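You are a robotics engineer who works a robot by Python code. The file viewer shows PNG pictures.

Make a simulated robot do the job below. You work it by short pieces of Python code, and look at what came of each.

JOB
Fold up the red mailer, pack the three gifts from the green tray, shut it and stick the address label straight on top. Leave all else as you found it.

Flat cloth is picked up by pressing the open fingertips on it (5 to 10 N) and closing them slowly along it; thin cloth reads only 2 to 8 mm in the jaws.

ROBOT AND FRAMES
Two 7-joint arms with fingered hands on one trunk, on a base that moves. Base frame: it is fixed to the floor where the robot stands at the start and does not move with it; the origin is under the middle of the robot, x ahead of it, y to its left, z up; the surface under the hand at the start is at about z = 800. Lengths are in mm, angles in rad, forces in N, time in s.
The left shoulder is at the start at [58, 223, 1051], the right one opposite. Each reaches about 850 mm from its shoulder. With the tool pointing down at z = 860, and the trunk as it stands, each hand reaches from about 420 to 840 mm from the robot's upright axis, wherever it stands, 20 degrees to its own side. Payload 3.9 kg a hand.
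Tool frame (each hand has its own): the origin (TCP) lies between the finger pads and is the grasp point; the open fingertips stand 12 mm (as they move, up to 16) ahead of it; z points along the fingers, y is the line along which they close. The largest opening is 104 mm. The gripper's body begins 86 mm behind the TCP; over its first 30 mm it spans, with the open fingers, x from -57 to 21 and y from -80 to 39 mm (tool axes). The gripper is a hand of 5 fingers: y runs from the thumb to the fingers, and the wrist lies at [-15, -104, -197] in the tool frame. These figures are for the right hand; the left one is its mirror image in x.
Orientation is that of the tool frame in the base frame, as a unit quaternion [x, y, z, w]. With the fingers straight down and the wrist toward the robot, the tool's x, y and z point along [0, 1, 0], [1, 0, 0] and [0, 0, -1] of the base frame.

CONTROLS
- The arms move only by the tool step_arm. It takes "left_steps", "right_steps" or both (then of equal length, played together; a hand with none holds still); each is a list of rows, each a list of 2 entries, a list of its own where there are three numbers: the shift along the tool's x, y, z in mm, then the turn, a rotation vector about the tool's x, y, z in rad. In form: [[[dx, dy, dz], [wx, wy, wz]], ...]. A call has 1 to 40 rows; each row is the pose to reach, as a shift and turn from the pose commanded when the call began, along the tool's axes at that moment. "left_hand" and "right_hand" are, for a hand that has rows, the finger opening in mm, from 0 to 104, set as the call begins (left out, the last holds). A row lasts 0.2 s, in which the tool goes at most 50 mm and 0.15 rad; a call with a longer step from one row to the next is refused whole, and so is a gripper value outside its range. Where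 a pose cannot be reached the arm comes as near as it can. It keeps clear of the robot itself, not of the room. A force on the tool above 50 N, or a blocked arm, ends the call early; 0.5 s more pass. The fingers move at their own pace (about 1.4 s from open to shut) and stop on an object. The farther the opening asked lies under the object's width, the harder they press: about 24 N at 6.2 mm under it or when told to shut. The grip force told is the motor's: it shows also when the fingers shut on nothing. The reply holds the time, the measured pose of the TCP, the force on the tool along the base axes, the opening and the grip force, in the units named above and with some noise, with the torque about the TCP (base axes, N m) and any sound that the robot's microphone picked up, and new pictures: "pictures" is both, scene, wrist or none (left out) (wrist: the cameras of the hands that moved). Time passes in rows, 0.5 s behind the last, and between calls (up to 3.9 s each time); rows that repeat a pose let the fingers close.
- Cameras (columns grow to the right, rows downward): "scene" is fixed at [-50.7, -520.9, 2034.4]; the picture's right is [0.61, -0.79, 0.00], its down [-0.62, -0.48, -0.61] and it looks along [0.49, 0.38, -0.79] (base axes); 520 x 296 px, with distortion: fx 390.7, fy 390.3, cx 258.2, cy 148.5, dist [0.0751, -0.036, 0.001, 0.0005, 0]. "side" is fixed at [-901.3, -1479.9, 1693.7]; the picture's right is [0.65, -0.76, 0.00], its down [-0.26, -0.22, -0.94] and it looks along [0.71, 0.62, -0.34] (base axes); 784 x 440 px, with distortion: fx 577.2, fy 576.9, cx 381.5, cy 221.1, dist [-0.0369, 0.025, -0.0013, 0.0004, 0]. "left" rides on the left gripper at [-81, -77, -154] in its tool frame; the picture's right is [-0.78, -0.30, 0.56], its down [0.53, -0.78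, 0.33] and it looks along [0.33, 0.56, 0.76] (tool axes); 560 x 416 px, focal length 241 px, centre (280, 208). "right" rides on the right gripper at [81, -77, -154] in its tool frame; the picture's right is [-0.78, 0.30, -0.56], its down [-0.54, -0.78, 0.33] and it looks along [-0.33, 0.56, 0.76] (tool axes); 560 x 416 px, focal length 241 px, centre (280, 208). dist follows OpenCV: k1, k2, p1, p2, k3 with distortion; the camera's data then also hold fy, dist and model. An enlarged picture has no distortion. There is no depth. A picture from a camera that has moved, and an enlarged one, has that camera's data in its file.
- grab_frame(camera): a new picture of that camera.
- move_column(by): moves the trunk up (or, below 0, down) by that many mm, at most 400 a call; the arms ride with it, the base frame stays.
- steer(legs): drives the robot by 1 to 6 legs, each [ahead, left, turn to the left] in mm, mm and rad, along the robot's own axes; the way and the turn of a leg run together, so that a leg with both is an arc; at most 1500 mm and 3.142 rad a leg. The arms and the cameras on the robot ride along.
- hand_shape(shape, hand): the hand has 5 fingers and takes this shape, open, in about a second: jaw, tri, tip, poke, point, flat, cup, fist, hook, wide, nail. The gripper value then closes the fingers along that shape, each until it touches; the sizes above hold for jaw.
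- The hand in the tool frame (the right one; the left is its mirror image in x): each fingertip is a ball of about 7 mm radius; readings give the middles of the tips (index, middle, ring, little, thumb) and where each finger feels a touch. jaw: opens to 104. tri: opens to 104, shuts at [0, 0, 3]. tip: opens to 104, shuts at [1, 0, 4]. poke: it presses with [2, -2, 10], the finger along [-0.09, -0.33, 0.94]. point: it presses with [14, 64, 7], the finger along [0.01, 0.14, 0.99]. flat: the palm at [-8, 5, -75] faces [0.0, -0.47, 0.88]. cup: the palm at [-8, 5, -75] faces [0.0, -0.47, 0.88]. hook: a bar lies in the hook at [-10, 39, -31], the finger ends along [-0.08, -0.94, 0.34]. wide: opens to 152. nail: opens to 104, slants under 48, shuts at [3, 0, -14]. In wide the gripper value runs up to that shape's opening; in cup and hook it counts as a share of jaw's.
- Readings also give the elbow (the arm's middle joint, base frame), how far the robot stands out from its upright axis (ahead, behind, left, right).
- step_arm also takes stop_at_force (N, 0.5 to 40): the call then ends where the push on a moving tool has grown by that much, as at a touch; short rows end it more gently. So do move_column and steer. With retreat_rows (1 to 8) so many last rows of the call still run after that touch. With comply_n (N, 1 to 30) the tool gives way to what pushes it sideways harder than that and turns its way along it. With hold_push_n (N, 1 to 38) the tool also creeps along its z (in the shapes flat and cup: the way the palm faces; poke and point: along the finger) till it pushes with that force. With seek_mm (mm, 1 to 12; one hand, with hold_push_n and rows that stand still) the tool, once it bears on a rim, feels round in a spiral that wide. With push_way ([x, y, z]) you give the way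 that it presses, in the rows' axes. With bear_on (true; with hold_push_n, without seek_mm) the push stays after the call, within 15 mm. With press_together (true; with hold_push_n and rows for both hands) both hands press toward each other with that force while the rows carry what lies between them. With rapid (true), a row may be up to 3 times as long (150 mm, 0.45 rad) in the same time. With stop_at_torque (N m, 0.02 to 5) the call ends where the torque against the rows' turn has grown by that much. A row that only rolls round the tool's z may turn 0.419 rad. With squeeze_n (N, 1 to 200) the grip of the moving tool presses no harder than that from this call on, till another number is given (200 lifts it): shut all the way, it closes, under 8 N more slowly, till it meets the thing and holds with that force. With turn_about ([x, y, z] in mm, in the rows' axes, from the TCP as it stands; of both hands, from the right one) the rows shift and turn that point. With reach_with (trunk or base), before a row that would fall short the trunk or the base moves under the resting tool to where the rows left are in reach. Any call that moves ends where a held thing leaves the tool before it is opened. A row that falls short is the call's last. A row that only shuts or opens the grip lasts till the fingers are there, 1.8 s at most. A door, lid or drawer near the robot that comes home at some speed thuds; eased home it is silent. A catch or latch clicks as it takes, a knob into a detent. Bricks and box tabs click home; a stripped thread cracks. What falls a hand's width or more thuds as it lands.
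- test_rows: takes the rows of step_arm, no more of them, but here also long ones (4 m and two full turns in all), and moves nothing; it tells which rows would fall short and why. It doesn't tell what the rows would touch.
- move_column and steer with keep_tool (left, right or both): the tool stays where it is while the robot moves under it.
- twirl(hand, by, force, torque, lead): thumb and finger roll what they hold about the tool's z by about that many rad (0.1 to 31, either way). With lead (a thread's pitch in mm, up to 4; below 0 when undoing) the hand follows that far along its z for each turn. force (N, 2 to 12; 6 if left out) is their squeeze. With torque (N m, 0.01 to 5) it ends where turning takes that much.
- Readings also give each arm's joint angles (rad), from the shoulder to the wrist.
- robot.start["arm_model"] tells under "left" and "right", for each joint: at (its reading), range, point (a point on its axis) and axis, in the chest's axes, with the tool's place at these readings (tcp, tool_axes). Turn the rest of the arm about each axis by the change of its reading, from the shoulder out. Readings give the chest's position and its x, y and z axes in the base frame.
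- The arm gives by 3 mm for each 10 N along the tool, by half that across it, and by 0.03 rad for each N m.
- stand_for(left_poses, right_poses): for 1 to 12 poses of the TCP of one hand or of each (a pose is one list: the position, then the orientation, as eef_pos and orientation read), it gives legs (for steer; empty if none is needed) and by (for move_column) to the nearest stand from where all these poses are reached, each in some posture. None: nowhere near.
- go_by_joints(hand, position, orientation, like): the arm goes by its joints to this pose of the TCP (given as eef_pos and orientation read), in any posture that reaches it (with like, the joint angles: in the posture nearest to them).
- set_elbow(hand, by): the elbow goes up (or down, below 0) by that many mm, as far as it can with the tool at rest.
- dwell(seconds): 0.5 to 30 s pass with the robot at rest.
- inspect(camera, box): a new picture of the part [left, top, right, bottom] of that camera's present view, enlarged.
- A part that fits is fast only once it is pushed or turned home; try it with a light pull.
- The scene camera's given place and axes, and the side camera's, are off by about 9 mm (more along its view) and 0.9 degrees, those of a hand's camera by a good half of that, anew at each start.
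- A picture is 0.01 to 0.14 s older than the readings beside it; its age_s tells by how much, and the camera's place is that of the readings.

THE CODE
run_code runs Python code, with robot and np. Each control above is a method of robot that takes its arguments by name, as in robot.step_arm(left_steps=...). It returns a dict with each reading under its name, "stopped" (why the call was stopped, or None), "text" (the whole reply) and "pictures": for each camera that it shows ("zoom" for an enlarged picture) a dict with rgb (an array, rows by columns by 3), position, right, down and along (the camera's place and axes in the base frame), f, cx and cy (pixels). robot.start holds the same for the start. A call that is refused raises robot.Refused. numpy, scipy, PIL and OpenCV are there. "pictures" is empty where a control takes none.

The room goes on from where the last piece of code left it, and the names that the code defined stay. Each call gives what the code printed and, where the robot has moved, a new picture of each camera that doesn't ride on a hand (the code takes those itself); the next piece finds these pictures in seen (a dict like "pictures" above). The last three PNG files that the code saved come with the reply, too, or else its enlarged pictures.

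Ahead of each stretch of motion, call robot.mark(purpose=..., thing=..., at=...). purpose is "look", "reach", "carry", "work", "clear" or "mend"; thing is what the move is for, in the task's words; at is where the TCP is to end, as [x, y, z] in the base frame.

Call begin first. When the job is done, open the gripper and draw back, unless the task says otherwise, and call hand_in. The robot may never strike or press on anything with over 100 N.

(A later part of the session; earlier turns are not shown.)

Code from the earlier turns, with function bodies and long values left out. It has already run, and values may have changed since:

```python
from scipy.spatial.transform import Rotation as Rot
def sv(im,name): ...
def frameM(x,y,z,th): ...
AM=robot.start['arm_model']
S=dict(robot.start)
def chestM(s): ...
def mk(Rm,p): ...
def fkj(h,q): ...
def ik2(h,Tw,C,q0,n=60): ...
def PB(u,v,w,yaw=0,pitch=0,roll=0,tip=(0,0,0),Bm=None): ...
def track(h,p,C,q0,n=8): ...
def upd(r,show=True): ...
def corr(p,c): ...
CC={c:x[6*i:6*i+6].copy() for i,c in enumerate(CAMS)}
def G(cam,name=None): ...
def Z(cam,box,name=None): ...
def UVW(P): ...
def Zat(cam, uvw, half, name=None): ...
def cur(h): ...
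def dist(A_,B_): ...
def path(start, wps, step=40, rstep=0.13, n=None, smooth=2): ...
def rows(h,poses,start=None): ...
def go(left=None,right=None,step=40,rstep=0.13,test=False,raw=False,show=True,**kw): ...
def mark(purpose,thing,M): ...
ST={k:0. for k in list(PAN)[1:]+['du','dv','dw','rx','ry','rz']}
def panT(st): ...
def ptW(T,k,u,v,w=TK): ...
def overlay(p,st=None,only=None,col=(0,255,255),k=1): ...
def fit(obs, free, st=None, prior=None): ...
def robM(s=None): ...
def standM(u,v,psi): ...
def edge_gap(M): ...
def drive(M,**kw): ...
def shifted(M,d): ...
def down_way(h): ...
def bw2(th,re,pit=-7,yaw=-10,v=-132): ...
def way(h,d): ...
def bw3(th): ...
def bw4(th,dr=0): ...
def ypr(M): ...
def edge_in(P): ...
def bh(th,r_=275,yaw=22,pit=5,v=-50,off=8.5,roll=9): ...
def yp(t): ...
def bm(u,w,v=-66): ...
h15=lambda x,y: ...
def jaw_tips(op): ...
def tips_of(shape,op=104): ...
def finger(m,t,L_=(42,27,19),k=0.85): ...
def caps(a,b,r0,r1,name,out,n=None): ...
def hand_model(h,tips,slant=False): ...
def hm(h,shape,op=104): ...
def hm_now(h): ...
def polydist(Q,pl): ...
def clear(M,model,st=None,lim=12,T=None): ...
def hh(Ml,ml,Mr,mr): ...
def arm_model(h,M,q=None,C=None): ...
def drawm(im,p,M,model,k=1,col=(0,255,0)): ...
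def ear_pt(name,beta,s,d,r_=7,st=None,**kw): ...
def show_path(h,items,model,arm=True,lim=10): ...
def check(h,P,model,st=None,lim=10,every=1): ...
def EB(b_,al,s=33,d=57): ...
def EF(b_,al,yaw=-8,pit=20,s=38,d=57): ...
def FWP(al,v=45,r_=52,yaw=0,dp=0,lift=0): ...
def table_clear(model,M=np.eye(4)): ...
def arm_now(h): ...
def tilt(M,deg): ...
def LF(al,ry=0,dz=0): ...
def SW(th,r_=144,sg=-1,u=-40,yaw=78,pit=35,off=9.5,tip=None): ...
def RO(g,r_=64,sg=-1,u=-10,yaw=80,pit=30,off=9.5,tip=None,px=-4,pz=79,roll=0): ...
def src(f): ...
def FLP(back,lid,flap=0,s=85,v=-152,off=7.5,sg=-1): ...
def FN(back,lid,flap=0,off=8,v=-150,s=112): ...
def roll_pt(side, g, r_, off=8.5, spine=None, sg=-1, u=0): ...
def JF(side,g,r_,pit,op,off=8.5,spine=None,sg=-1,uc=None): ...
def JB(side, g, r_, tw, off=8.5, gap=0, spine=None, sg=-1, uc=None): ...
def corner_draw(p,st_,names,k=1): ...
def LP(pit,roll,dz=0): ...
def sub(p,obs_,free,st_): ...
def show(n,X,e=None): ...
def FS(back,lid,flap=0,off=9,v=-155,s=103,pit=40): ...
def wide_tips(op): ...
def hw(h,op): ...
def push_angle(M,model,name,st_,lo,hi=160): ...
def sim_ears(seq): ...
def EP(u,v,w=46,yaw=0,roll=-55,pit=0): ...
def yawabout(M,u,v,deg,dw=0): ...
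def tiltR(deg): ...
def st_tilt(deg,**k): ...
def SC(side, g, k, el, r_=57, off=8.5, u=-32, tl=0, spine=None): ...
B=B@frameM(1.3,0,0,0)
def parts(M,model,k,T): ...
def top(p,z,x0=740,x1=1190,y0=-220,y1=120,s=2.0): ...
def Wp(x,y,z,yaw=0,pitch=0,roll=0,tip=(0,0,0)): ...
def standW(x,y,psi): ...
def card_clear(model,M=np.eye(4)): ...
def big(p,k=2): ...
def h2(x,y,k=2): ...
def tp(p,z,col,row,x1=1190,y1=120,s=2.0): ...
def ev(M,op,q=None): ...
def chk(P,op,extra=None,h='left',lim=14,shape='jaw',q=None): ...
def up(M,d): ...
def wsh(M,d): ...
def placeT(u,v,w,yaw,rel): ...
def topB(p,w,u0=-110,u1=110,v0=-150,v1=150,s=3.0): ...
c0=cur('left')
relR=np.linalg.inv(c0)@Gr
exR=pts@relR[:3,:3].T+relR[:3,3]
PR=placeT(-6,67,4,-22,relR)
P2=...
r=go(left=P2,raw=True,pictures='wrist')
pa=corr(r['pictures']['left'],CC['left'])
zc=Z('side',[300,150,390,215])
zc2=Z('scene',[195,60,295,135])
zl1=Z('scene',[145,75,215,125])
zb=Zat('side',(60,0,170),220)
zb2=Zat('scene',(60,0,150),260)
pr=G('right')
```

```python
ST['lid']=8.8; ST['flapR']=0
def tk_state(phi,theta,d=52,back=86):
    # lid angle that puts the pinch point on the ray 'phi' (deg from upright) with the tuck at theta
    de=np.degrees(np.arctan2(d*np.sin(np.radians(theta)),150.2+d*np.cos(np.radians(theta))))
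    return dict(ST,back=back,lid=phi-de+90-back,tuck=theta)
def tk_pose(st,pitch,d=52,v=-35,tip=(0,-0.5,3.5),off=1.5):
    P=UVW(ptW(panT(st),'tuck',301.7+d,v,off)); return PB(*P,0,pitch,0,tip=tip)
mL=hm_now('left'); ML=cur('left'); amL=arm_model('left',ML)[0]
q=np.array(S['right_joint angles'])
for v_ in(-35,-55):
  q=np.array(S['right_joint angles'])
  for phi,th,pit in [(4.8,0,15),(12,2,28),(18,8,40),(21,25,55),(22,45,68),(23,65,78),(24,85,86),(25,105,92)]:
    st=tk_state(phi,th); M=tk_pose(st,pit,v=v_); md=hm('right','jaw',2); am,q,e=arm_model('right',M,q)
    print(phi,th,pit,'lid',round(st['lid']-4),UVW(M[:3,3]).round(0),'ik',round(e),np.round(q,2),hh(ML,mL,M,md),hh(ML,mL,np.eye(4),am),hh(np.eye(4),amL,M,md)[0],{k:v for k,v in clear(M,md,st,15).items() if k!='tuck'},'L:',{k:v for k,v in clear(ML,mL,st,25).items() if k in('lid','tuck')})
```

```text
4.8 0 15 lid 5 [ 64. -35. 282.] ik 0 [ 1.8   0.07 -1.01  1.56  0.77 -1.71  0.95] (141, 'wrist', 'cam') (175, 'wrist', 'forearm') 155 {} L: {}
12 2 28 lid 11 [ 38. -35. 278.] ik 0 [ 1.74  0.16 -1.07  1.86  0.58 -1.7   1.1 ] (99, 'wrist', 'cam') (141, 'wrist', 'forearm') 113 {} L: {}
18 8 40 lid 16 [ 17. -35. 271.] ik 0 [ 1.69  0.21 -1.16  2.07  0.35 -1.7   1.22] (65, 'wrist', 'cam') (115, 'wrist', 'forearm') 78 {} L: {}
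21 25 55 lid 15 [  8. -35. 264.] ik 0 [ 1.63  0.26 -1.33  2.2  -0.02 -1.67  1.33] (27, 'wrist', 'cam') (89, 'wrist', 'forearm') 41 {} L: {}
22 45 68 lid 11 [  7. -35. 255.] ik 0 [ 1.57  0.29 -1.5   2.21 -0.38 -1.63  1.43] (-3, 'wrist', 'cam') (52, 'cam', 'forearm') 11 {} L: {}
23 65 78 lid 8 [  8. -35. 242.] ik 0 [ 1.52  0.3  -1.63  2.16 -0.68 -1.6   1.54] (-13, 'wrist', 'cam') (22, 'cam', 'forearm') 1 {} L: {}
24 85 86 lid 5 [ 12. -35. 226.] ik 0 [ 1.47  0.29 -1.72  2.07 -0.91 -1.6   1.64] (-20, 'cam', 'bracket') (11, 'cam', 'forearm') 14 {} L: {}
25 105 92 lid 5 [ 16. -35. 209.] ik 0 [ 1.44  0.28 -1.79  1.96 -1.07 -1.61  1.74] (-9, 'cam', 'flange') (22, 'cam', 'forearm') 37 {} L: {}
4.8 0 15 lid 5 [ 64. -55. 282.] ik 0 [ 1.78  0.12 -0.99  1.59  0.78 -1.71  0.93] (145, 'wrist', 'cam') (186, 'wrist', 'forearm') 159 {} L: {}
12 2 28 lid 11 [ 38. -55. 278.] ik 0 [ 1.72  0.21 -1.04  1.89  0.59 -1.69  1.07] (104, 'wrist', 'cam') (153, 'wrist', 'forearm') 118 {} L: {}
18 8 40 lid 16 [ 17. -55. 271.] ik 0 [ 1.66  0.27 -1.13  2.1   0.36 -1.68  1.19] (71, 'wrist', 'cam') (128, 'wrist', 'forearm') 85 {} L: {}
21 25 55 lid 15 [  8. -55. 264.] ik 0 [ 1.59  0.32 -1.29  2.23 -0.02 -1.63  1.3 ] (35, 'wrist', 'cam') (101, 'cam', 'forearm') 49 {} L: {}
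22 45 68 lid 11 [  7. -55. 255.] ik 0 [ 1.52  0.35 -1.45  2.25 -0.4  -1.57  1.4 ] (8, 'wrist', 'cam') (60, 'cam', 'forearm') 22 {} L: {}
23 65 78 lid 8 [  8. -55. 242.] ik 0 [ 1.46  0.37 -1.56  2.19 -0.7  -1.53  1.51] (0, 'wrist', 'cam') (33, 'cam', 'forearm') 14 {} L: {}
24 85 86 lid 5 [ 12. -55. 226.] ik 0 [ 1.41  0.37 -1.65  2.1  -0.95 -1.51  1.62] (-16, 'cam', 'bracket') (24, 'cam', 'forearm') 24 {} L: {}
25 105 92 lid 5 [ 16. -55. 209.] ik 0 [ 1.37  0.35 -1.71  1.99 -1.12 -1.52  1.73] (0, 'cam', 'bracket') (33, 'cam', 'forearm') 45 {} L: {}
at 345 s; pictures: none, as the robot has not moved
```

```python
for dy in(-25,-35,-45,-55):
    ML2=yawabout(ML,-6,67,dy); am2,qL,e=arm_model('left',ML2); print('dy',dy,np.round(qL,2),round(e),clear(ML2,mL,ST,25))
    for v_ in(-45,-60):
      q=np.array(S['right_joint angles']); o=[]
      for phi,th,pit in [(4.8,0,15),(18,8,40),(21,25,55),(22,45,68),(23,65,78),(24,85,86),(25,105,92)]:
        st=tk_state(phi,th); M=tk_pose(st,pit,v=v_); md=hm('right','jaw',2); am,q,e=arm_model('right',M,q)
        o.append((hh(ML2,mL,M,md)[0],hh(ML2,mL,np.eye(4),am)[0],hh(np.eye(4),am2,M,md)[0],min([v[0] for k,v in clear(ML2,mL,st,99).items() if k in('lid','tuck','flapL')])))
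      print('  v',v_,o)
```

```text
dy -25 [ 1.41  0.96 -1.35  2.26  0.83 -1.24  0.71] 0 {'base': (0, 'thumb3'), 'front': (18, 'thumb1'), 'back': (20, 'little2'), 'earFL': (16, 'thumb2'), 'sideL': (19, 'thumb2'), 'spineL': (21, 'thumb1'), 'rollL': (13, 'thumb2'), 'table': (3, 'thumb3')}
  v -45 [(153, 206, 166, 26), (92, 160, 106, 25), (65, 119, 79, 25), (37, 83, 59, 25), (-7, 62, 52, 26), (-31, 57, 58, 26), (-2, 66, 72, 26)]
  v -60 [(159, 216, 173, 26), (101, 171, 114, 25), (75, 128, 89, 25), (40, 94, 70, 25), (0, 75, 64, 26), (-18, 71, 69, 26), (4, 79, 82, 26)]
dy -35 [ 1.42  1.01 -1.36  2.23  0.94 -1.1   0.49] 0 {'base': (0, 'thumb3'), 'front': (20, 'thumb1'), 'back': (23, 'little2'), 'earFL': (11, 'thumb2'), 'sideL': (14, 'thumb2'), 'spineL': (15, 'thumb1'), 'rollL': (8, 'thumb2'), 'table': (3, 'thumb3')}
  v -45 [(157, 216, 171, 28), (105, 176, 119, 27), (82, 136, 95, 27), (44, 103, 78, 28), (7, 85, 72, 28), (-7, 81, 75, 28), (11, 89, 87, 28)]
  v -60 [(164, 226, 178, 28), (114, 186, 128, 27), (92, 146, 106, 27), (51, 116, 89, 28), (19, 99, 83, 28), (8, 95, 87, 28), (22, 103, 98, 28)]
dy -45 [ 1.44  1.04 -1.37  2.19  1.09 -0.98  0.24] 0 {'base': (0, 'thumb3'), 'front': (23, 'thumb1'), 'earFL': (7, 'thumb2'), 'sideL': (10, 'thumb2'), 'spineL': (10, 'thumb1'), 'rollL': (3, 'thumb2'), 'table': (3, 'thumb3')}
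  v -45 [(162, 224, 176, 32), (118, 191, 132, 31), (99, 155, 113, 31), (58, 126, 97, 32), (29, 110, 91, 32), (18, 106, 93, 32), (30, 113, 102, 32)]
  v -60 [(170, 235, 184, 32), (127, 203, 141, 31), (107, 167, 123, 31), (68, 139, 108, 32), (42, 124, 102, 32), (33, 121, 104, 32), (43, 127, 113, 32)]
dy -55 [ 1.46  1.06 -1.39  2.14  1.28 -0.91 -0.05] 0 {'base': (0, 'thumb3'), 'earFL': (3, 'thumb2'), 'earBL': (19, 'thumb3'), 'sideL': (6, 'thumb2'), 'spineL': (5, 'thumb1'), 'rollL': (0, 'thumb2'), 'table': (3, 'thumb3')}
  v -45 [(167, 232, 181, 37), (132, 206, 146, 34), (114, 176, 130, 35), (77, 150, 116, 37), (52, 136, 109, 37), (44, 132, 110, 37), (51, 127, 117, 37)]
  v -60 [(175, 243, 189, 37), (141, 217, 155, 34), (123, 188, 140, 35), (88, 163, 127, 37), (66, 150, 121, 37), (58, 146, 121, 37), (65, 135, 128, 37)]
at 345 s; pictures: none, as the robot has not moved
```

```python
VT=-58
T0=tk_pose(dict(ST),15,v=VT); c0=cur('right')
Pr=path(c0,[PB(30,-205,275,6,15,0),shifted(T0,(-1,-85,3)),T0],step=36,rstep=0.12)
ML=cur('left'); ML2=yawabout(ML,-6,66,-42); n=len(Pr)
Pl=[up(ML,1.2)]+path(up(ML,1.2),[up(ML2,1.2)],n=n-3)+[up(ML2,-2.5),up(ML2,-6)]
chk(Pr,44,h='right',lim=25); print(len(Pl),len(Pr),UVW(T0[:3,3]),max(dist(a,b)[1] for a,b in zip(Pl[:-1],Pl[1:])))
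go(left=Pl,right=Pr,raw=True,test=True);
```

```text
right 8 rows; ik 0.2 {'card': (496, 'cam', 7), 'card*': (583, 'forearm', 7), 'tuck': (20, 'thumb3', 6)} q_end [ 1.78  0.12 -0.98  1.59  0.77 -1.71  0.92]
8 8 [ 64.20312316 -58.         281.51782263] 0.1745329251994326
test: every row is in reach
left fingertips at the last pose, as now bent (base frame): [[597.0, -250.0, 807.0], [613.0, -249.0, 810.0], [629.0, -241.0, 817.0], [643.0, -261.0, 832.0], [599.0, -185.0, 807.0]]
right fingertips at the last pose, as now bent (base frame): [[650.0, -369.0, 1086.0], [643.0, -385.0, 1086.0], [636.0, -399.0, 1090.0], [629.0, -412.0, 1102.0], [595.0, -353.0, 1072.0]]
at 345 s; pictures: scene, side
```

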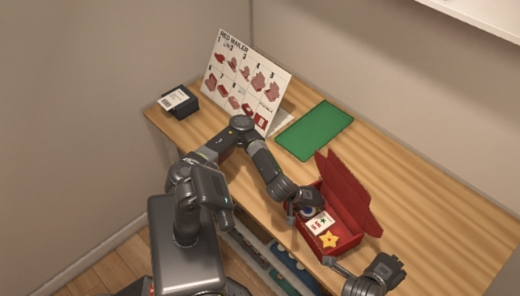

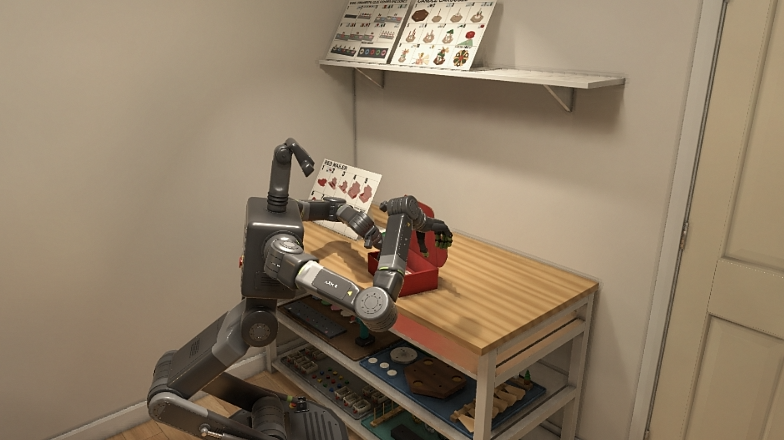

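```python
n=10
Pr=path(c0,[PB(30,-205,275,6,15,0),shifted(T0,(-1,-85,3)),T0],step=36,rstep=0.12,n=n)
Pl=[up(ML,1.2)]+path(up(ML,1.2),[up(ML2,1.2)],n=n-3)+[up(ML2,-2.5),up(ML2,-6)]
mark('reach','red mailer tuck flap',T0)
r=go(left=Pl,right=Pr,raw=True,pictures='wrist')
pr=corr(r['pictures']['right'],CC['right']); sv(overlay(pr,k=2,only=['lid','tuck','flapL','flapR','back','sideR']),'r.png')
print(ypr(cur('right')))
```

```text
t 347.8 stopped: None
  l uvw [-10.4  66.3  14.1] F [-1.5  0.6 10.4] w 46.7 g 11.9 q [1.43, 1.03, -1.35, 2.22, 1.03, -1.03, 0.33]
  r uvw [ 63.8 -58.2 282. ] F [ 0.2 -0.2 -0.5] w 43.8 g 0.0 q [1.86, 0.18, -1.08, 1.61, 0.87, -1.65, 0.99]
  > left_touch: [[-6.4, 26.3, 5.1], [9.7, 23.7, 3.9], -, -, [-0.1, -34.5, 7.4]]
  > left joints allow a turn about the tool's z of: [3.491, -2.269]
  > right joints allow a turn about the tool's z of: [1.571, -2.094]
  > stops so far: 1, the hardest at 50 N
[-0.1 15.   0.1]
at 348 s; pictures: scene, side, r.png
```

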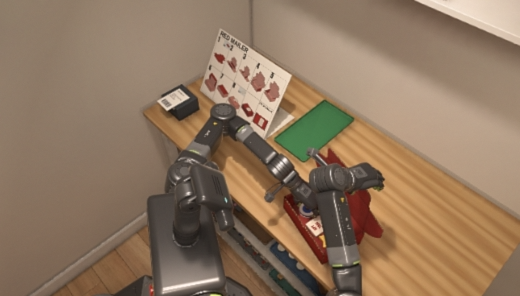

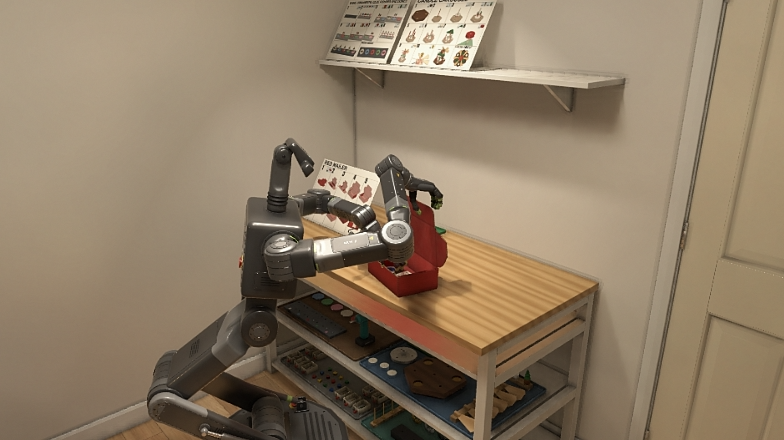

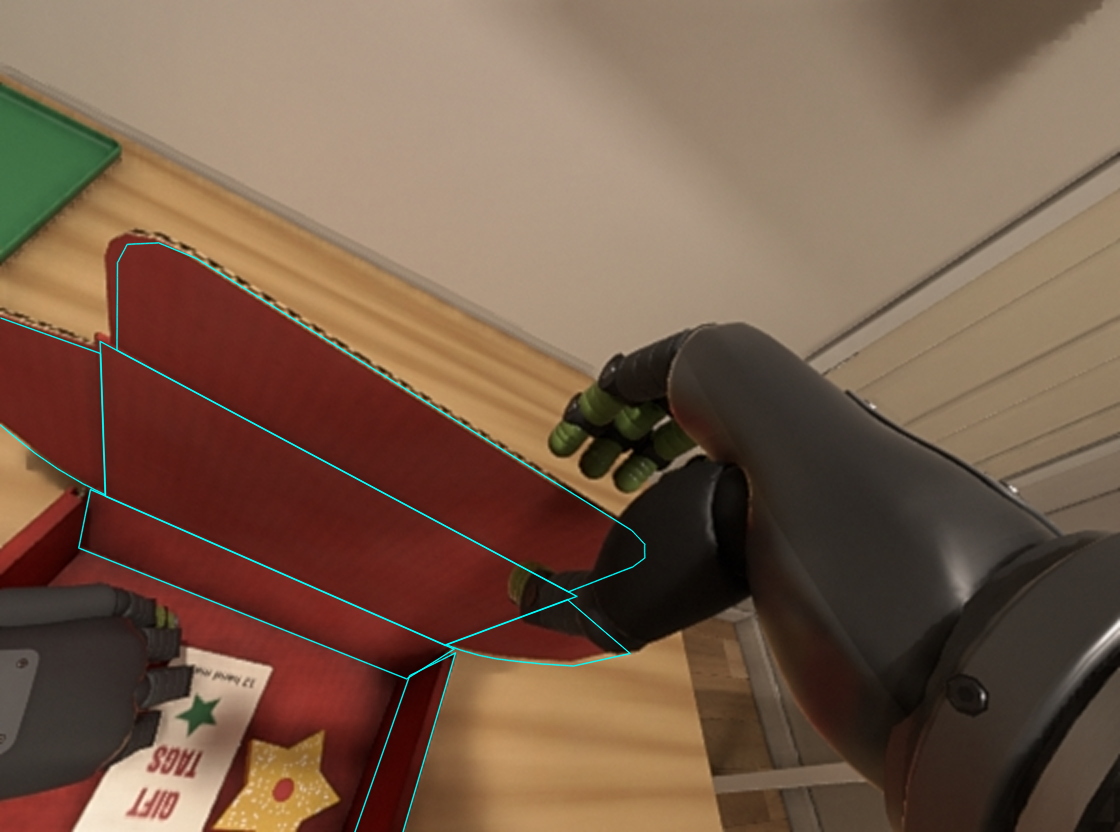

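```python
mark('work','red mailer tuck flap',tk_pose(tk_state(25,108),92,v=VT))
r=go(right=[cur('right')],raw=True,right_hand=0)
print(S['right_fingertips'])
KEY=[(4.8,0,15),(12,2,28),(18,8,40),(21,25,55),(22,45,68),(23,65,78),(24,85,86),(25,108,93)]
def tk_rows(keys,dp=6.5,dt=7):
    o=[]
    for a,b in zip(keys[:-1],keys[1:]):
        n=int(np.ceil(max(abs(b[2]-a[2])/dp,abs(b[1]-a[1])/dt,abs(b[0]-a[0])/3.6)))
        for f in np.linspace(0,1,n+1)[1:]:
            k=np.array(a)*(1-f)+np.array(b)*f; o.append(tk_pose(tk_state(k[0],k[1]),k[2],v=VT))
    return o
if r['stopped'] is None:
    P=tk_rows(KEY[:5]); print(len(P))
    r=go(right=P,raw=True,pictures='wrist')
    print(UVW(P[-1][:3,3]),ypr(cur('right')),S['right_moment'])
    st=tk_state(22,45)
    pr=corr(r['pictures']['right'],CC['right']); sv(overlay(pr,st,k=2,only=['lid','tuck','flapL','flapR','back','sideR']),'r.png')
    zb=Zat('side',(40,0,170),220); sv(overlay(zb,st,k=1,only=['lid','tuck','flapL','flapR','back','sideR']),'a.png')
```

```text
t 349.9 stopped: None
  l uvw [-9.9 66.4 14.1] F [-0.5 -0.3  9.6] w 46.5 g 12.0 q [1.43, 1.03, -1.35, 2.22, 1.03, -1.03, 0.33]
  r uvw [ 64.3 -58.4 282.3] F [ 0.5 -1.5 -0.3] w 0.3 g 24.3 q [1.86, 0.18, -1.08, 1.61, 0.87, -1.66, 0.99]
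  > left_touch: [[-3.9, 23.9, 3.8], [9.3, 23.9, 4.0], -, -, [0.0, -35.0, 6.9]]
  > right_touch: [[6.3, 1.2, 3.8], [-10.9, 1.5, 3.1], [-27.9, 1.0, 1.8], -, [0.5, -1.8, 2.5]]
  > right joints allow a turn about the tool's z of: [1.571, -2.094]
  > stops so far: 1, the hardest at 50 N
[[6.9, 5.6, 2.5], [-10.9, 6.2, 3.8], [-28.2, 6.5, 1.3], [-43.3, 4.4, -12.0], [0.0, -6.4, 3.2]]
10
t 352.5 stopped: None
  l uvw [-10.6  65.9  14.1] F [-1.  -0.2  8.4] w 46.3 g 11.9 q [1.42, 1.03, -1.36, 2.21, 1.04, -1.02, 0.32]
  r uvw [  2.2 -57.8 259.6] F [-4.3 -1.8 10.3] w 0.3 g 24.1 q [1.63, 0.38, -1.52, 2.28, -0.34, -1.61, 1.48]
  > left_touch: [[-4.4, 23.3, 4.1], [9.7, 24.3, 3.6], -, -, [-0.8, -35.1, 6.8]]
  > right_touch: [[6.2, 4.4, 0.5], [-12.2, 2.6, 2.0], [-27.9, 3.6, -1.1], -, [-0.6, -0.7, 4.2]]
  > right joints allow a turn about the tool's z of: [1.396, -2.269]
  > stops so far: 1, the hardest at 50 N
[  7.10625445 -58.         254.96717197] [ 0.4 68.1 -0.1] [-0.12, 0.19, 0.13]
at 352 s; pictures: scene, side, r.png, a.png
```

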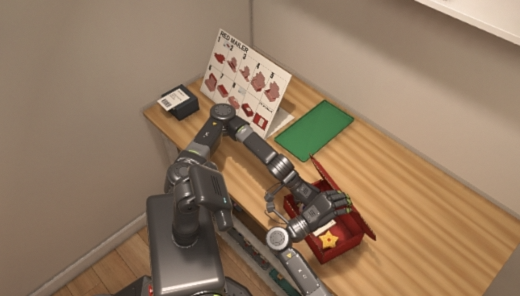

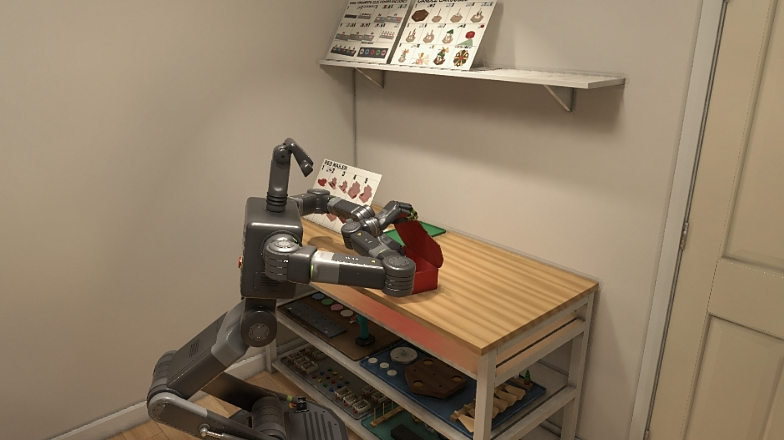

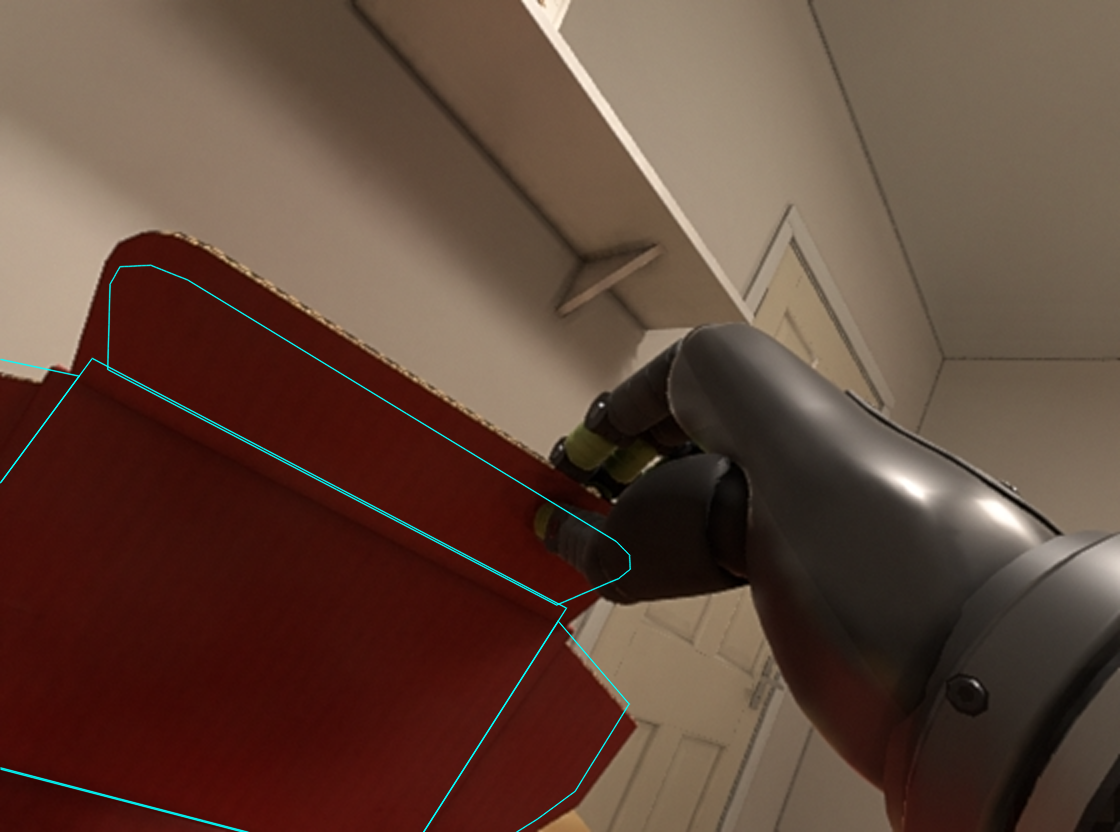

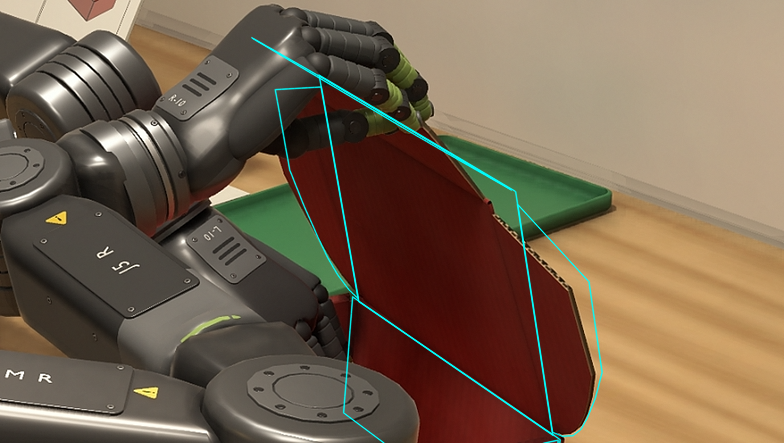

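```python
obs=[(pr,h2(636,725),'flapR',(271.6,-175.5,3)),(pr,h2(567,641),'flapR',(294,-110,3)),(pr,h2(300,308),'tuck',(369,80,3),(369,-80,3)),(pr,h2(500,435),'tuck',(369,80,3),(369,-80,3)),(pr,h2(72,372),'tuck',(301.7,104.5,3)),(pr,h2(100,275),'tuck',(310,104.5,3),(340,104.5,3)),
     (zb,(568,288),'flapR',(271.6,-175.5,3)),(zb,(493,214),'flapR',(294,-110,3)),(zb,(594,374),'flapR',(217.4,-175.5,3))]
st=fit(obs,['lid','tuck','du','dv','rz','flapR'],dict(ST,lid=22,tuck=25),prior={'du':.3,'dv':.3,'rz':1,'flapR':.5})
def inpanel(h,st,k,tip=(0,-0.5,3.5)):
    M=cur(h); return (np.linalg.inv(panT(st)[k])@M@np.r_[tip,1])[:3].round(1)
print(inpanel('right',st,'tuck')-[301.7,0,0])
sv(overlay(pr,st,k=2,only=['lid','tuck','flapL','flapR','back','sideR']),'r.png')
```

```text
{'lid': 21.7, 'tuck': 22.0, 'du': 0.2, 'dv': 0.1, 'rz': 0.4, 'flapR': -0.6} res [ 0.4 -2.  -0.8 -0.3 -0.   0.3 -0.1 -0.   0.6  0.5  1.5 -0.6  1.  -0.9
  1.4]
[ 49.4 -58.    1.3]
at 352 s; pictures: r.png
```

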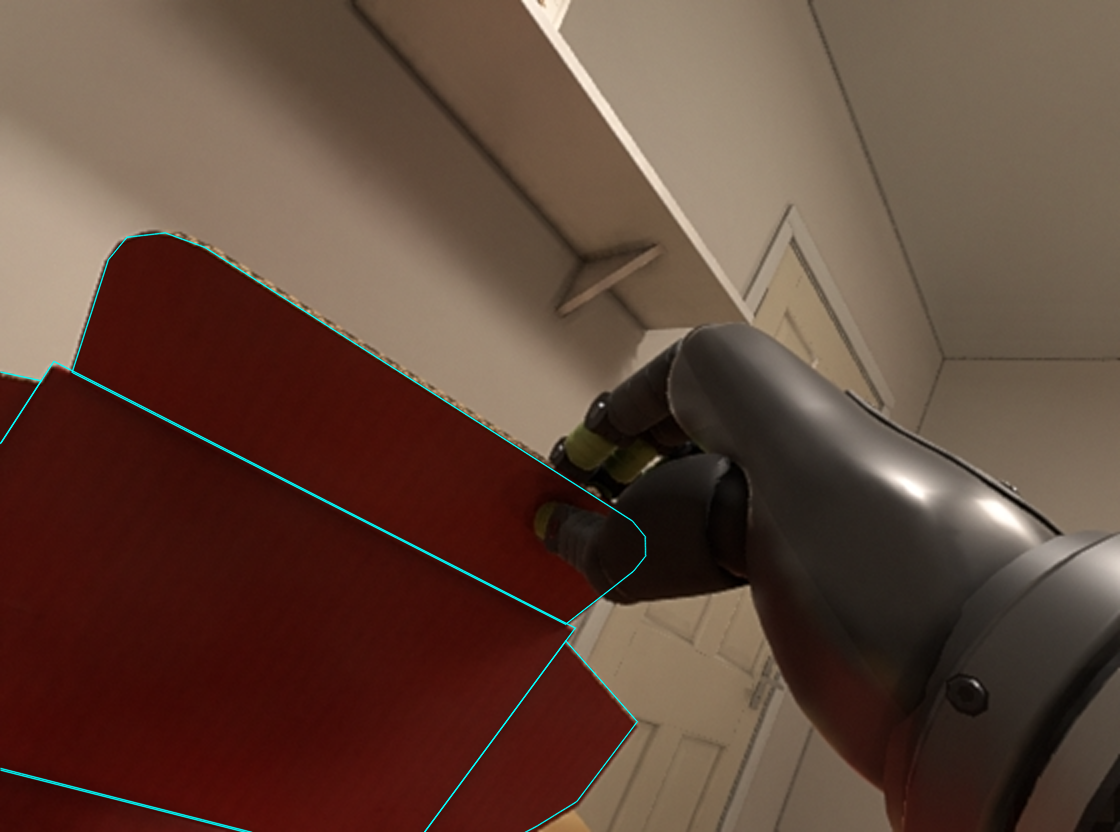

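```python
def goc(left=None,right=None,sl=None,sr=None,show=True,**kw):
    # rows taken from the commanded poses sl, sr
    a={}
    if left is not None: a['left_steps']=rows('left',left,sl)
    if right is not None: a['right_steps']=rows('right',right,sr)
    return upd(robot.step_arm(**a,**kw),show)
Rc=P[-1]
K2=[(22.5,46,70),(23,56,74),(23.5,66,78),(24,76,82),(24.3,85,86),(24.6,93,89),(25,100,91),(25.3,105,93)]
P=[shifted(tk_pose(tk_state(a,b,d=50),c,d=50,v=VT),(1.5,0,-3.2)) for a,b,c in K2]
print([UVW(M[:3,3]).round(0).tolist() for M in P])
ML2m=cur('left'); print([hh(ML2m,mL,M,hm('right','jaw',2))[0] for M in P])
r=goc(right=P,sr=Rc,pictures='wrist'); Rc=P[-1]
print(UVW(P[-1][:3,3]),ypr(cur('right')),S['right_moment'])
st=tk_state(25.3,105,d=50)
pr=corr(r['pictures']['right'],CC['right']); sv(overlay(pr,st,k=2,only=['lid','tuck','flapL','flapR','back','sideR']),'r.png')
zb=Zat('side',(40,0,170),220); sv(overlay(zb,st,k=1,only=['lid','tuck','flapL','flapR','back','sideR']),'a.png')
```

```text
[[8.0, -58.0, 249.0], [8.0, -58.0, 243.0], [9.0, -58.0, 236.0], [11.0, -58.0, 229.0], [13.0, -58.0, 222.0], [15.0, -58.0, 216.0], [16.0, -58.0, 210.0], [17.0, -58.0, 205.0]]
[54, 41, 31, 25, 24, 28, 33, 38]
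t 354.6 stopped: None
  l uvw [-9.9 66.2 14.2] F [-0.1  0.9  8.9] w 46.3 g 12.0 q [1.42, 1.03, -1.36, 2.21, 1.03, -1.02, 0.32]
  r uvw [ 13.3 -58.5 207.9] F [-1.9 -1.2  6.2] w 0.3 g 24.2 q [1.44, 0.36, -1.81, 2.0, -1.11, -1.61, 1.78]
  > left_touch: [[-5.3, 23.9, 3.7], [9.4, 23.8, 4.1], -, -, [-1.4, -35.0, 6.8]]
  > right_touch: [[6.9, 1.3, 3.9], [-13.6, 1.9, 7.8], [-26.5, 0.3, 0.1], -, [0.1, -3.6, 2.1]]
  > right joints allow a turn about the tool's z of: [2.443, -2.793]
  > stops so far: 1, the hardest at 50 N
[ 17.34032767 -58.         205.18419876] [ 0.3 93.3 -0.1] [-0.18, -0.09, -0.07]
at 355 s; pictures: scene, side, r.png, a.png
```

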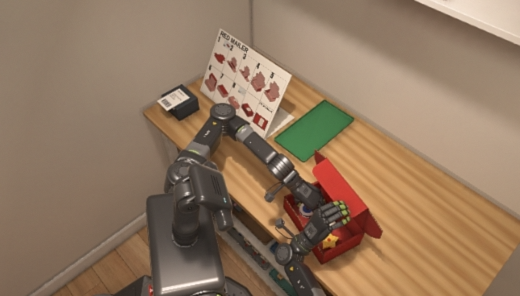

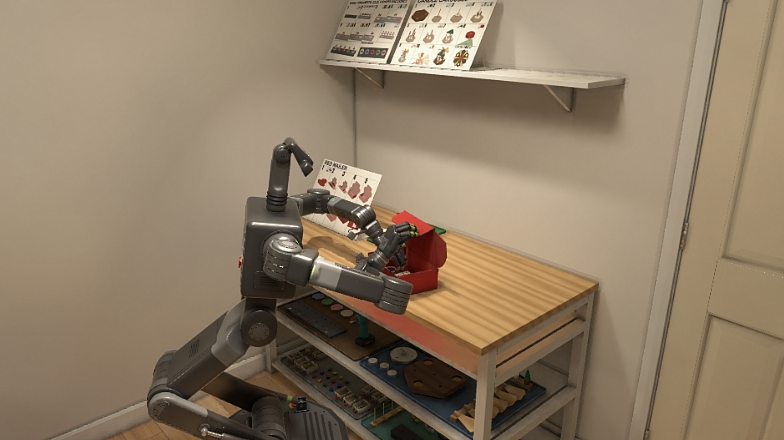

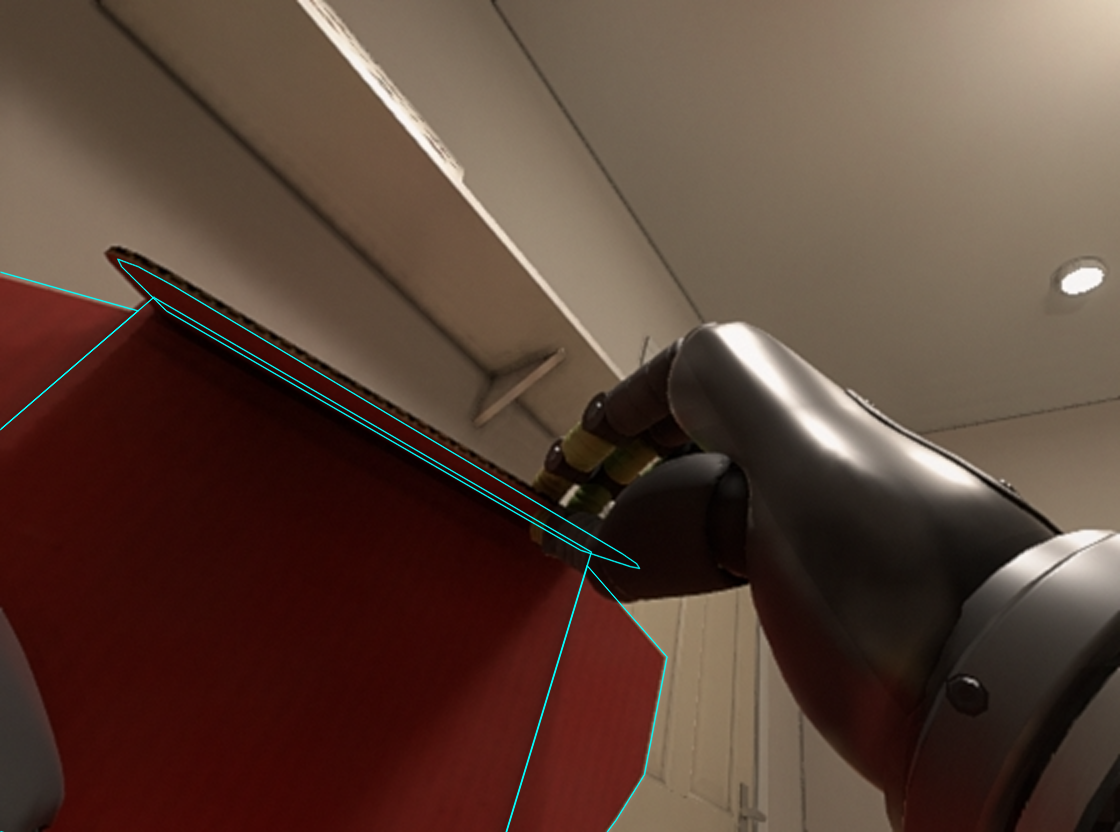

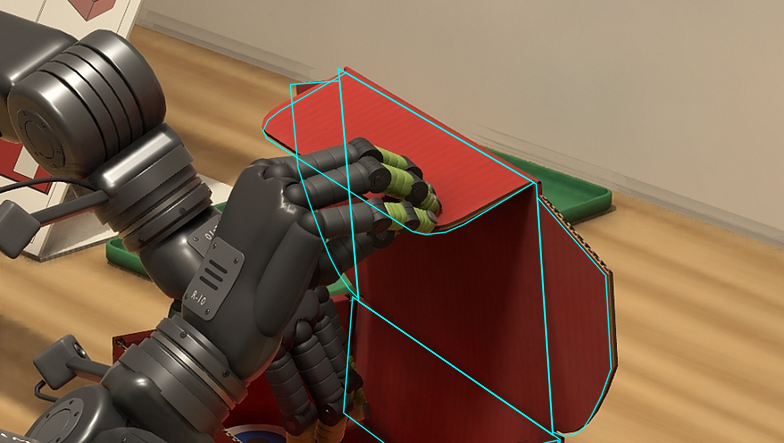

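```python
def fl_pose(st,sg,s=116,d=33,lean=20,a=0,lead=0,tip=(0,-0.5,3.5),off=0):
    k='flapR' if sg<0 else 'flapL'; Tf=panT(st)[k]
    z=-(np.cos(np.radians(lean))*np.array([1.,0,0])+np.sin(np.radians(lean))*np.array([0,sg,0.])); y=np.array([0,0,-1.]); x=np.cross(y,z)
    Rm=Rot.from_rotvec(np.array([sg,0,0.])*np.radians(lead)).as_matrix()@np.c_[x,y,z]@Rot.from_euler('x',a,degrees=True).as_matrix()
    p=np.array([151.5+s,sg*(110+d),1.5+off]); return Tf@mk(Rm,p-Rm@np.array(tip))
def stf(al,fl,tuck=58,back=None):
    back=np.interp(al,[8,30],[86,90]) if back is None else back
    return dict(ST,back=back,lid=al+90-back,flapL=fl,flapR=fl,tuck=tuck)
def scan(seq,C=None,ql=None,qr=None,op=2,pr_=True,**kw):
    ql=np.array(S['left_joint angles']) if ql is None else ql; qr=np.array(S['right_joint angles']) if qr is None else qr
    ml,mr=hm('left','jaw',op),hm('right','jaw',op); out=[]
    for al,fl,lean,a,lead in seq:
        st=stf(al,fl); Ml=fl_pose(st,1,lean=lean,a=a,lead=lead,**kw); Mr=fl_pose(st,-1,lean=lean,a=a,lead=lead,**kw)
        al_,ql,el=arm_model('left',Ml,ql,C); ar_,qr,er=arm_model('right',Mr,qr,C); I=np.eye(4)
        c={k:v for k,v in clear(Mr,mr,st,14).items() if k!='flapR'}; c.update({k+'*':v for k,v in clear(I,ar_,st,20).items()})
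        d_=min(hh(Ml,ml,Mr,mr),hh(I,al_,I,ar_),hh(Ml,ml,I,ar_),hh(I,al_,Mr,mr))
        if pr_: print((al,fl,lean,a),'L',round(el),np.round(ql,1),'R',round(er),np.round(qr,1),d_,c,{k:v for k,v in parts(Mr,mr,'flapR',panT(st)).items() if v[0]<2 and k[-1]!='3'}.keys())
        out.append((el,er,ql,qr,d_))
    return out
for lean in(20,35):
    print('lean',lean)
    scan([(8,0,lean,0,0),(8,20,lean,0,8),(8,45,lean,8,8),(8,70,lean,16,8),(8,92,lean,22,5),(25,92,lean,22,5),(40,92,lean,22,5),(55,92,lean,22,5)])
```

```text
lean 20
(8, 0, 20, 0) L 0 [ 1.6  1.2 -1.1  2.1  1.1 -1.4  1.3] R 0 [ 1.9  0.6 -1.5  1.7  1.3 -1.   1. ] (194, 'cam', 'cam') {} dict_keys([])
(8, 20, 20, 0) L 0 [ 1.7  1.  -1.1  2.2  0.9 -1.8  1.9] R 0 [ 2.   0.6 -1.6  1.9  1.  -1.3  1.8] (116, 'cam', 'cam') {} dict_keys([])
(8, 45, 20, 8) L 0 [ 1.9  0.9 -1.3  2.2  1.1 -2.   2.4] R 0 [ 2.   0.4 -1.6  1.8  1.1 -1.5  2.2] (101, 'cam', 'cam') {'tuck': (12, 'thumb1')} dict_keys([])
(8, 70, 20, 16) L 0 [ 2.   0.8 -1.5  2.1  1.3 -2.   2.9] R 0 [ 2.   0.4 -1.5  1.7  1.2 -1.7  2.5] (81, 'wrist', 'wrist') {'tuck': (0, 'thumb1')} dict_keys([])
(8, 92, 20, 22) L 41 [ 2.   0.8 -1.4  2.   1.4 -2.   3. ] R 0 [ 2.   0.3 -1.5  1.7  1.3 -1.8  2.8] (42, 'wrist', 'wrist') {'tuck': (-8, 'thumb1')} dict_keys([])
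(25, 92, 20, 22) L 79 [ 1.6  1.  -1.1  2.4  0.9 -2.   3. ] R 6 [ 1.7  0.4 -1.3  2.1  0.8 -2.   3. ] (42, 'wrist', 'wrist') {'tuck': (-8, 'thumb1')} dict_keys([])
(40, 92, 20, 22) L 86 [ 1.1  0.9 -1.   2.5  0.2 -2.   3. ] R 15 [ 1.4  0.4 -1.3  2.3  0.3 -2.   3. ] (42, 'wrist', 'wrist') {'tuck': (-8, 'thumb1')} dict_keys([])
(55, 92, 20, 22) L 19 [ 0.4  0.3 -0.9  2.5 -1.  -2.   2.4] R 0 [ 1.2  0.4 -1.4  2.3 -0.3 -2.   3. ] (38, 'forearm', 'wrist') {'front': (8, 'little3'), 'tuck': (-8, 'thumb1'), 'earFR': (-3, 'little3'), 'sideR': (-7, 'little3'), 'spineR': (-7, 'little3'), 'rollR': (-3, 'little3')} dict_keys([])
lean 35
(8, 0, 35, 0) L 0 [ 1.5  1.3 -1.   2.1  1.2 -1.   1.3] R 0 [ 2.   0.7 -1.8  1.7  1.6 -0.6  1. ] (262, 'index3', 'index3') {} dict_keys([])
(8, 20, 35, 0) L 0 [ 1.5  1.2 -1.1  2.4  0.8 -1.5  2. ] R 0 [ 2.1  0.7 -1.8  2.   0.9 -0.9  2.1] (203, 'cam', 'cam') {} dict_keys([])
(8, 45, 35, 8) L 0 [ 1.6  1.  -1.1  2.4  0.8 -1.9  2.4] R 0 [ 2.2  0.6 -1.8  2.   1.  -1.2  2.5] (163, 'cam', 'cam') {} dict_keys([])
(8, 70, 35, 16) L 3 [ 1.9  0.9 -1.5  2.3  1.  -2.   3. ] R 0 [ 2.1  0.4 -1.7  2.   1.1 -1.5  2.8] (102, 'wrist', 'wrist') {'tuck': (12, 'thumb1')} dict_keys([])
(8, 92, 35, 22) L 62 [ 1.8  0.9 -1.3  2.2  1.  -2.   3. ] R 0 [ 1.8  0.3 -1.4  1.9  0.9 -1.9  3. ] (30, 'wrist', 'wrist') {'tuck': (5, 'thumb1')} dict_keys([])
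(25, 92, 35, 22) L 82 [ 1.2  0.9 -1.   2.5  0.4 -2.   3. ] R 12 [ 1.5  0.4 -1.3  2.2  0.4 -2.   3. ] (30, 'wrist', 'wrist') {'tuck': (5, 'thumb1')} dict_keys([])
(40, 92, 35, 22) L 15 [ 0.5  0.2 -0.8  2.5 -1.  -2.   2.2] R 0 [ 1.   0.3 -1.2  2.3 -0.4 -2.   2.7] (29, 'forearm', 'wrist') {'tuck': (5, 'thumb1'), 'table*': (-11, 'elbow')} dict_keys([])
(55, 92, 35, 22) L 0 [ 0.3  0.4 -0.9  2.5 -1.2 -1.8  2.6] R 0 [ 0.9  0.4 -1.4  2.3 -0.7 -1.8  2.9] (30, 'wrist', 'wrist') {'tuck': (5, 'thumb1'), 'earFR': (-5, 'little3'), 'sideR': (-7, 'little3'), 'spineR': (-4, 'little3'), 'rollR': (-2, 'little3'), 'table*': (-32, 'elbow')} dict_keys([])
at 355 s; pictures: none, as the robot has not moved
```

```python
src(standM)
Crel=np.linalg.inv(robM())@chestM(S); print(Crel.round(3), S['trunk travel left (down, up)'])
RG=np.array(AM['left']['range'])
def stand_box(D,lat=0,dpsi=0):
    return B@frameM(-D,lat,-B[2,3],np.radians(dpsi))
def margin(q,h): 
    rg=np.array(AM[h]['range']); return np.minimum(q-rg[:,0],rg[:,1]-q).min()
def ikm(h,M,C,q,it=25):
    # IK with a null-space push away from the joint limits
    rg=np.array(AM[h]['range']); q,e=track(h,M,C,q,4)
    for i in range(it):
        Rm,p,J,ps=fkj(h,q); n=np.linalg.svd(J)[2][-1]
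        g=np.exp(-(q-rg[:,0])/0.15)-np.exp(-(rg[:,1]-q)/0.15); s_=np.clip(0.5*(g@n),-0.08,0.08)
        if abs(s_)<0.004 and e<1: break
        q,e=ik2(h,M,C,q+s_*n,15)
    return q,e
def seqP(lean,a,lag,aend=45): return [(8,0,lean,0,0),(8,30,lean,0,8),(8,60,lean,a*.5,0),(8,92,lean,a,-lag),(25,92,lean,a,-lag),(aend,92,lean,a,-lag)]
import time; t0=time.time()
for D in(500,580,660,720):
  for dz in(-120,0,150):
    C=stand_box(D)@Crel; C[2,3]+=dz; o=[]
    for lean,a,lag in((25,22,0),(35,22,0),(35,22,10)):
        q=np.array([1.7,0.6,-1.3,1.7,1.2,-1.0,1.0]); w=[]
        for al,fl,le,aa,ld in seqP(lean,a,lag):
            M=fl_pose(stf(al,fl),-1,lean=le,a=aa,lead=ld); q,e=ikm('right',M,C,q,10); w.append(-round(e) if e>1 else round(margin(q,'right'),2))
        o.append([float(x) for x in w])
    print(D,dz,round(edge_gap(stand_box(D))),o)
print(time.time()-t0)
```

```text
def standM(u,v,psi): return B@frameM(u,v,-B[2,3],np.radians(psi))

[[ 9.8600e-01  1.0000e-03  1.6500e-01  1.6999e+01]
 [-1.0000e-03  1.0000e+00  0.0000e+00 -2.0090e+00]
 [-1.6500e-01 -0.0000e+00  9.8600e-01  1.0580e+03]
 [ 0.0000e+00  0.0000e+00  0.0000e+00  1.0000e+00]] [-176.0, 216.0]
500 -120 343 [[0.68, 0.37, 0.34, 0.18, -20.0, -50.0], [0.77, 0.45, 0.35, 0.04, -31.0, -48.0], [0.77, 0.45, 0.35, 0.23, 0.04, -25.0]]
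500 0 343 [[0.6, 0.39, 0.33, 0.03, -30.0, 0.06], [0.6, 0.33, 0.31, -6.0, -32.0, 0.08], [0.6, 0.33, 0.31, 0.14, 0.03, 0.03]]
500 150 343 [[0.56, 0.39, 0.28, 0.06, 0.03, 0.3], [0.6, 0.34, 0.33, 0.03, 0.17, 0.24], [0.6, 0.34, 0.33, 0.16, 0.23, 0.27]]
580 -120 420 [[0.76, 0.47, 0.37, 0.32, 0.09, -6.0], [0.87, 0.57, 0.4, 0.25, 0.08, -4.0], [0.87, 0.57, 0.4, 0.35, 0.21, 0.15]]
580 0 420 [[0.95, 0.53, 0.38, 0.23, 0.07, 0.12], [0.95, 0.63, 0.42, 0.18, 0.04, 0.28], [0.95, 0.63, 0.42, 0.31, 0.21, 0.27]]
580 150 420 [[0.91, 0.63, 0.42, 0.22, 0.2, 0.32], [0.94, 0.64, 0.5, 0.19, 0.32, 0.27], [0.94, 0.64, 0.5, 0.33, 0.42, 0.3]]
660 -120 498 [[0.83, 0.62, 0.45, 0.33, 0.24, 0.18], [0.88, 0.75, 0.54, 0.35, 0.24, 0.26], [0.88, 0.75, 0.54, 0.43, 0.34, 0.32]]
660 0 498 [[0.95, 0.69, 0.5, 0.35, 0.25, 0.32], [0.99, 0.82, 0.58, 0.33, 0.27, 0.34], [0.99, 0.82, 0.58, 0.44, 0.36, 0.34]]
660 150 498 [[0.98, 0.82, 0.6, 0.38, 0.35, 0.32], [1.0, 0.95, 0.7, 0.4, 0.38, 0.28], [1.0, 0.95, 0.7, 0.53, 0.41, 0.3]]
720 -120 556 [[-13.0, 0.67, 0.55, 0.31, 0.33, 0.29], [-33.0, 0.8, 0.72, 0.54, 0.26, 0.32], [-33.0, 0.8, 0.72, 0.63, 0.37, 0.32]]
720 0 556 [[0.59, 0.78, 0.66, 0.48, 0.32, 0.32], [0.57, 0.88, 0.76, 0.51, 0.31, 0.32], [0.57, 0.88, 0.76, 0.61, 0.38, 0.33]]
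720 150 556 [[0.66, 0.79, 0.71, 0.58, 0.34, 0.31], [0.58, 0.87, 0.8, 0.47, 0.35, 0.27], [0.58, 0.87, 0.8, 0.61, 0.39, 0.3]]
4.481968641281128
at 355 s; pictures: none, as the robot has not moved
```

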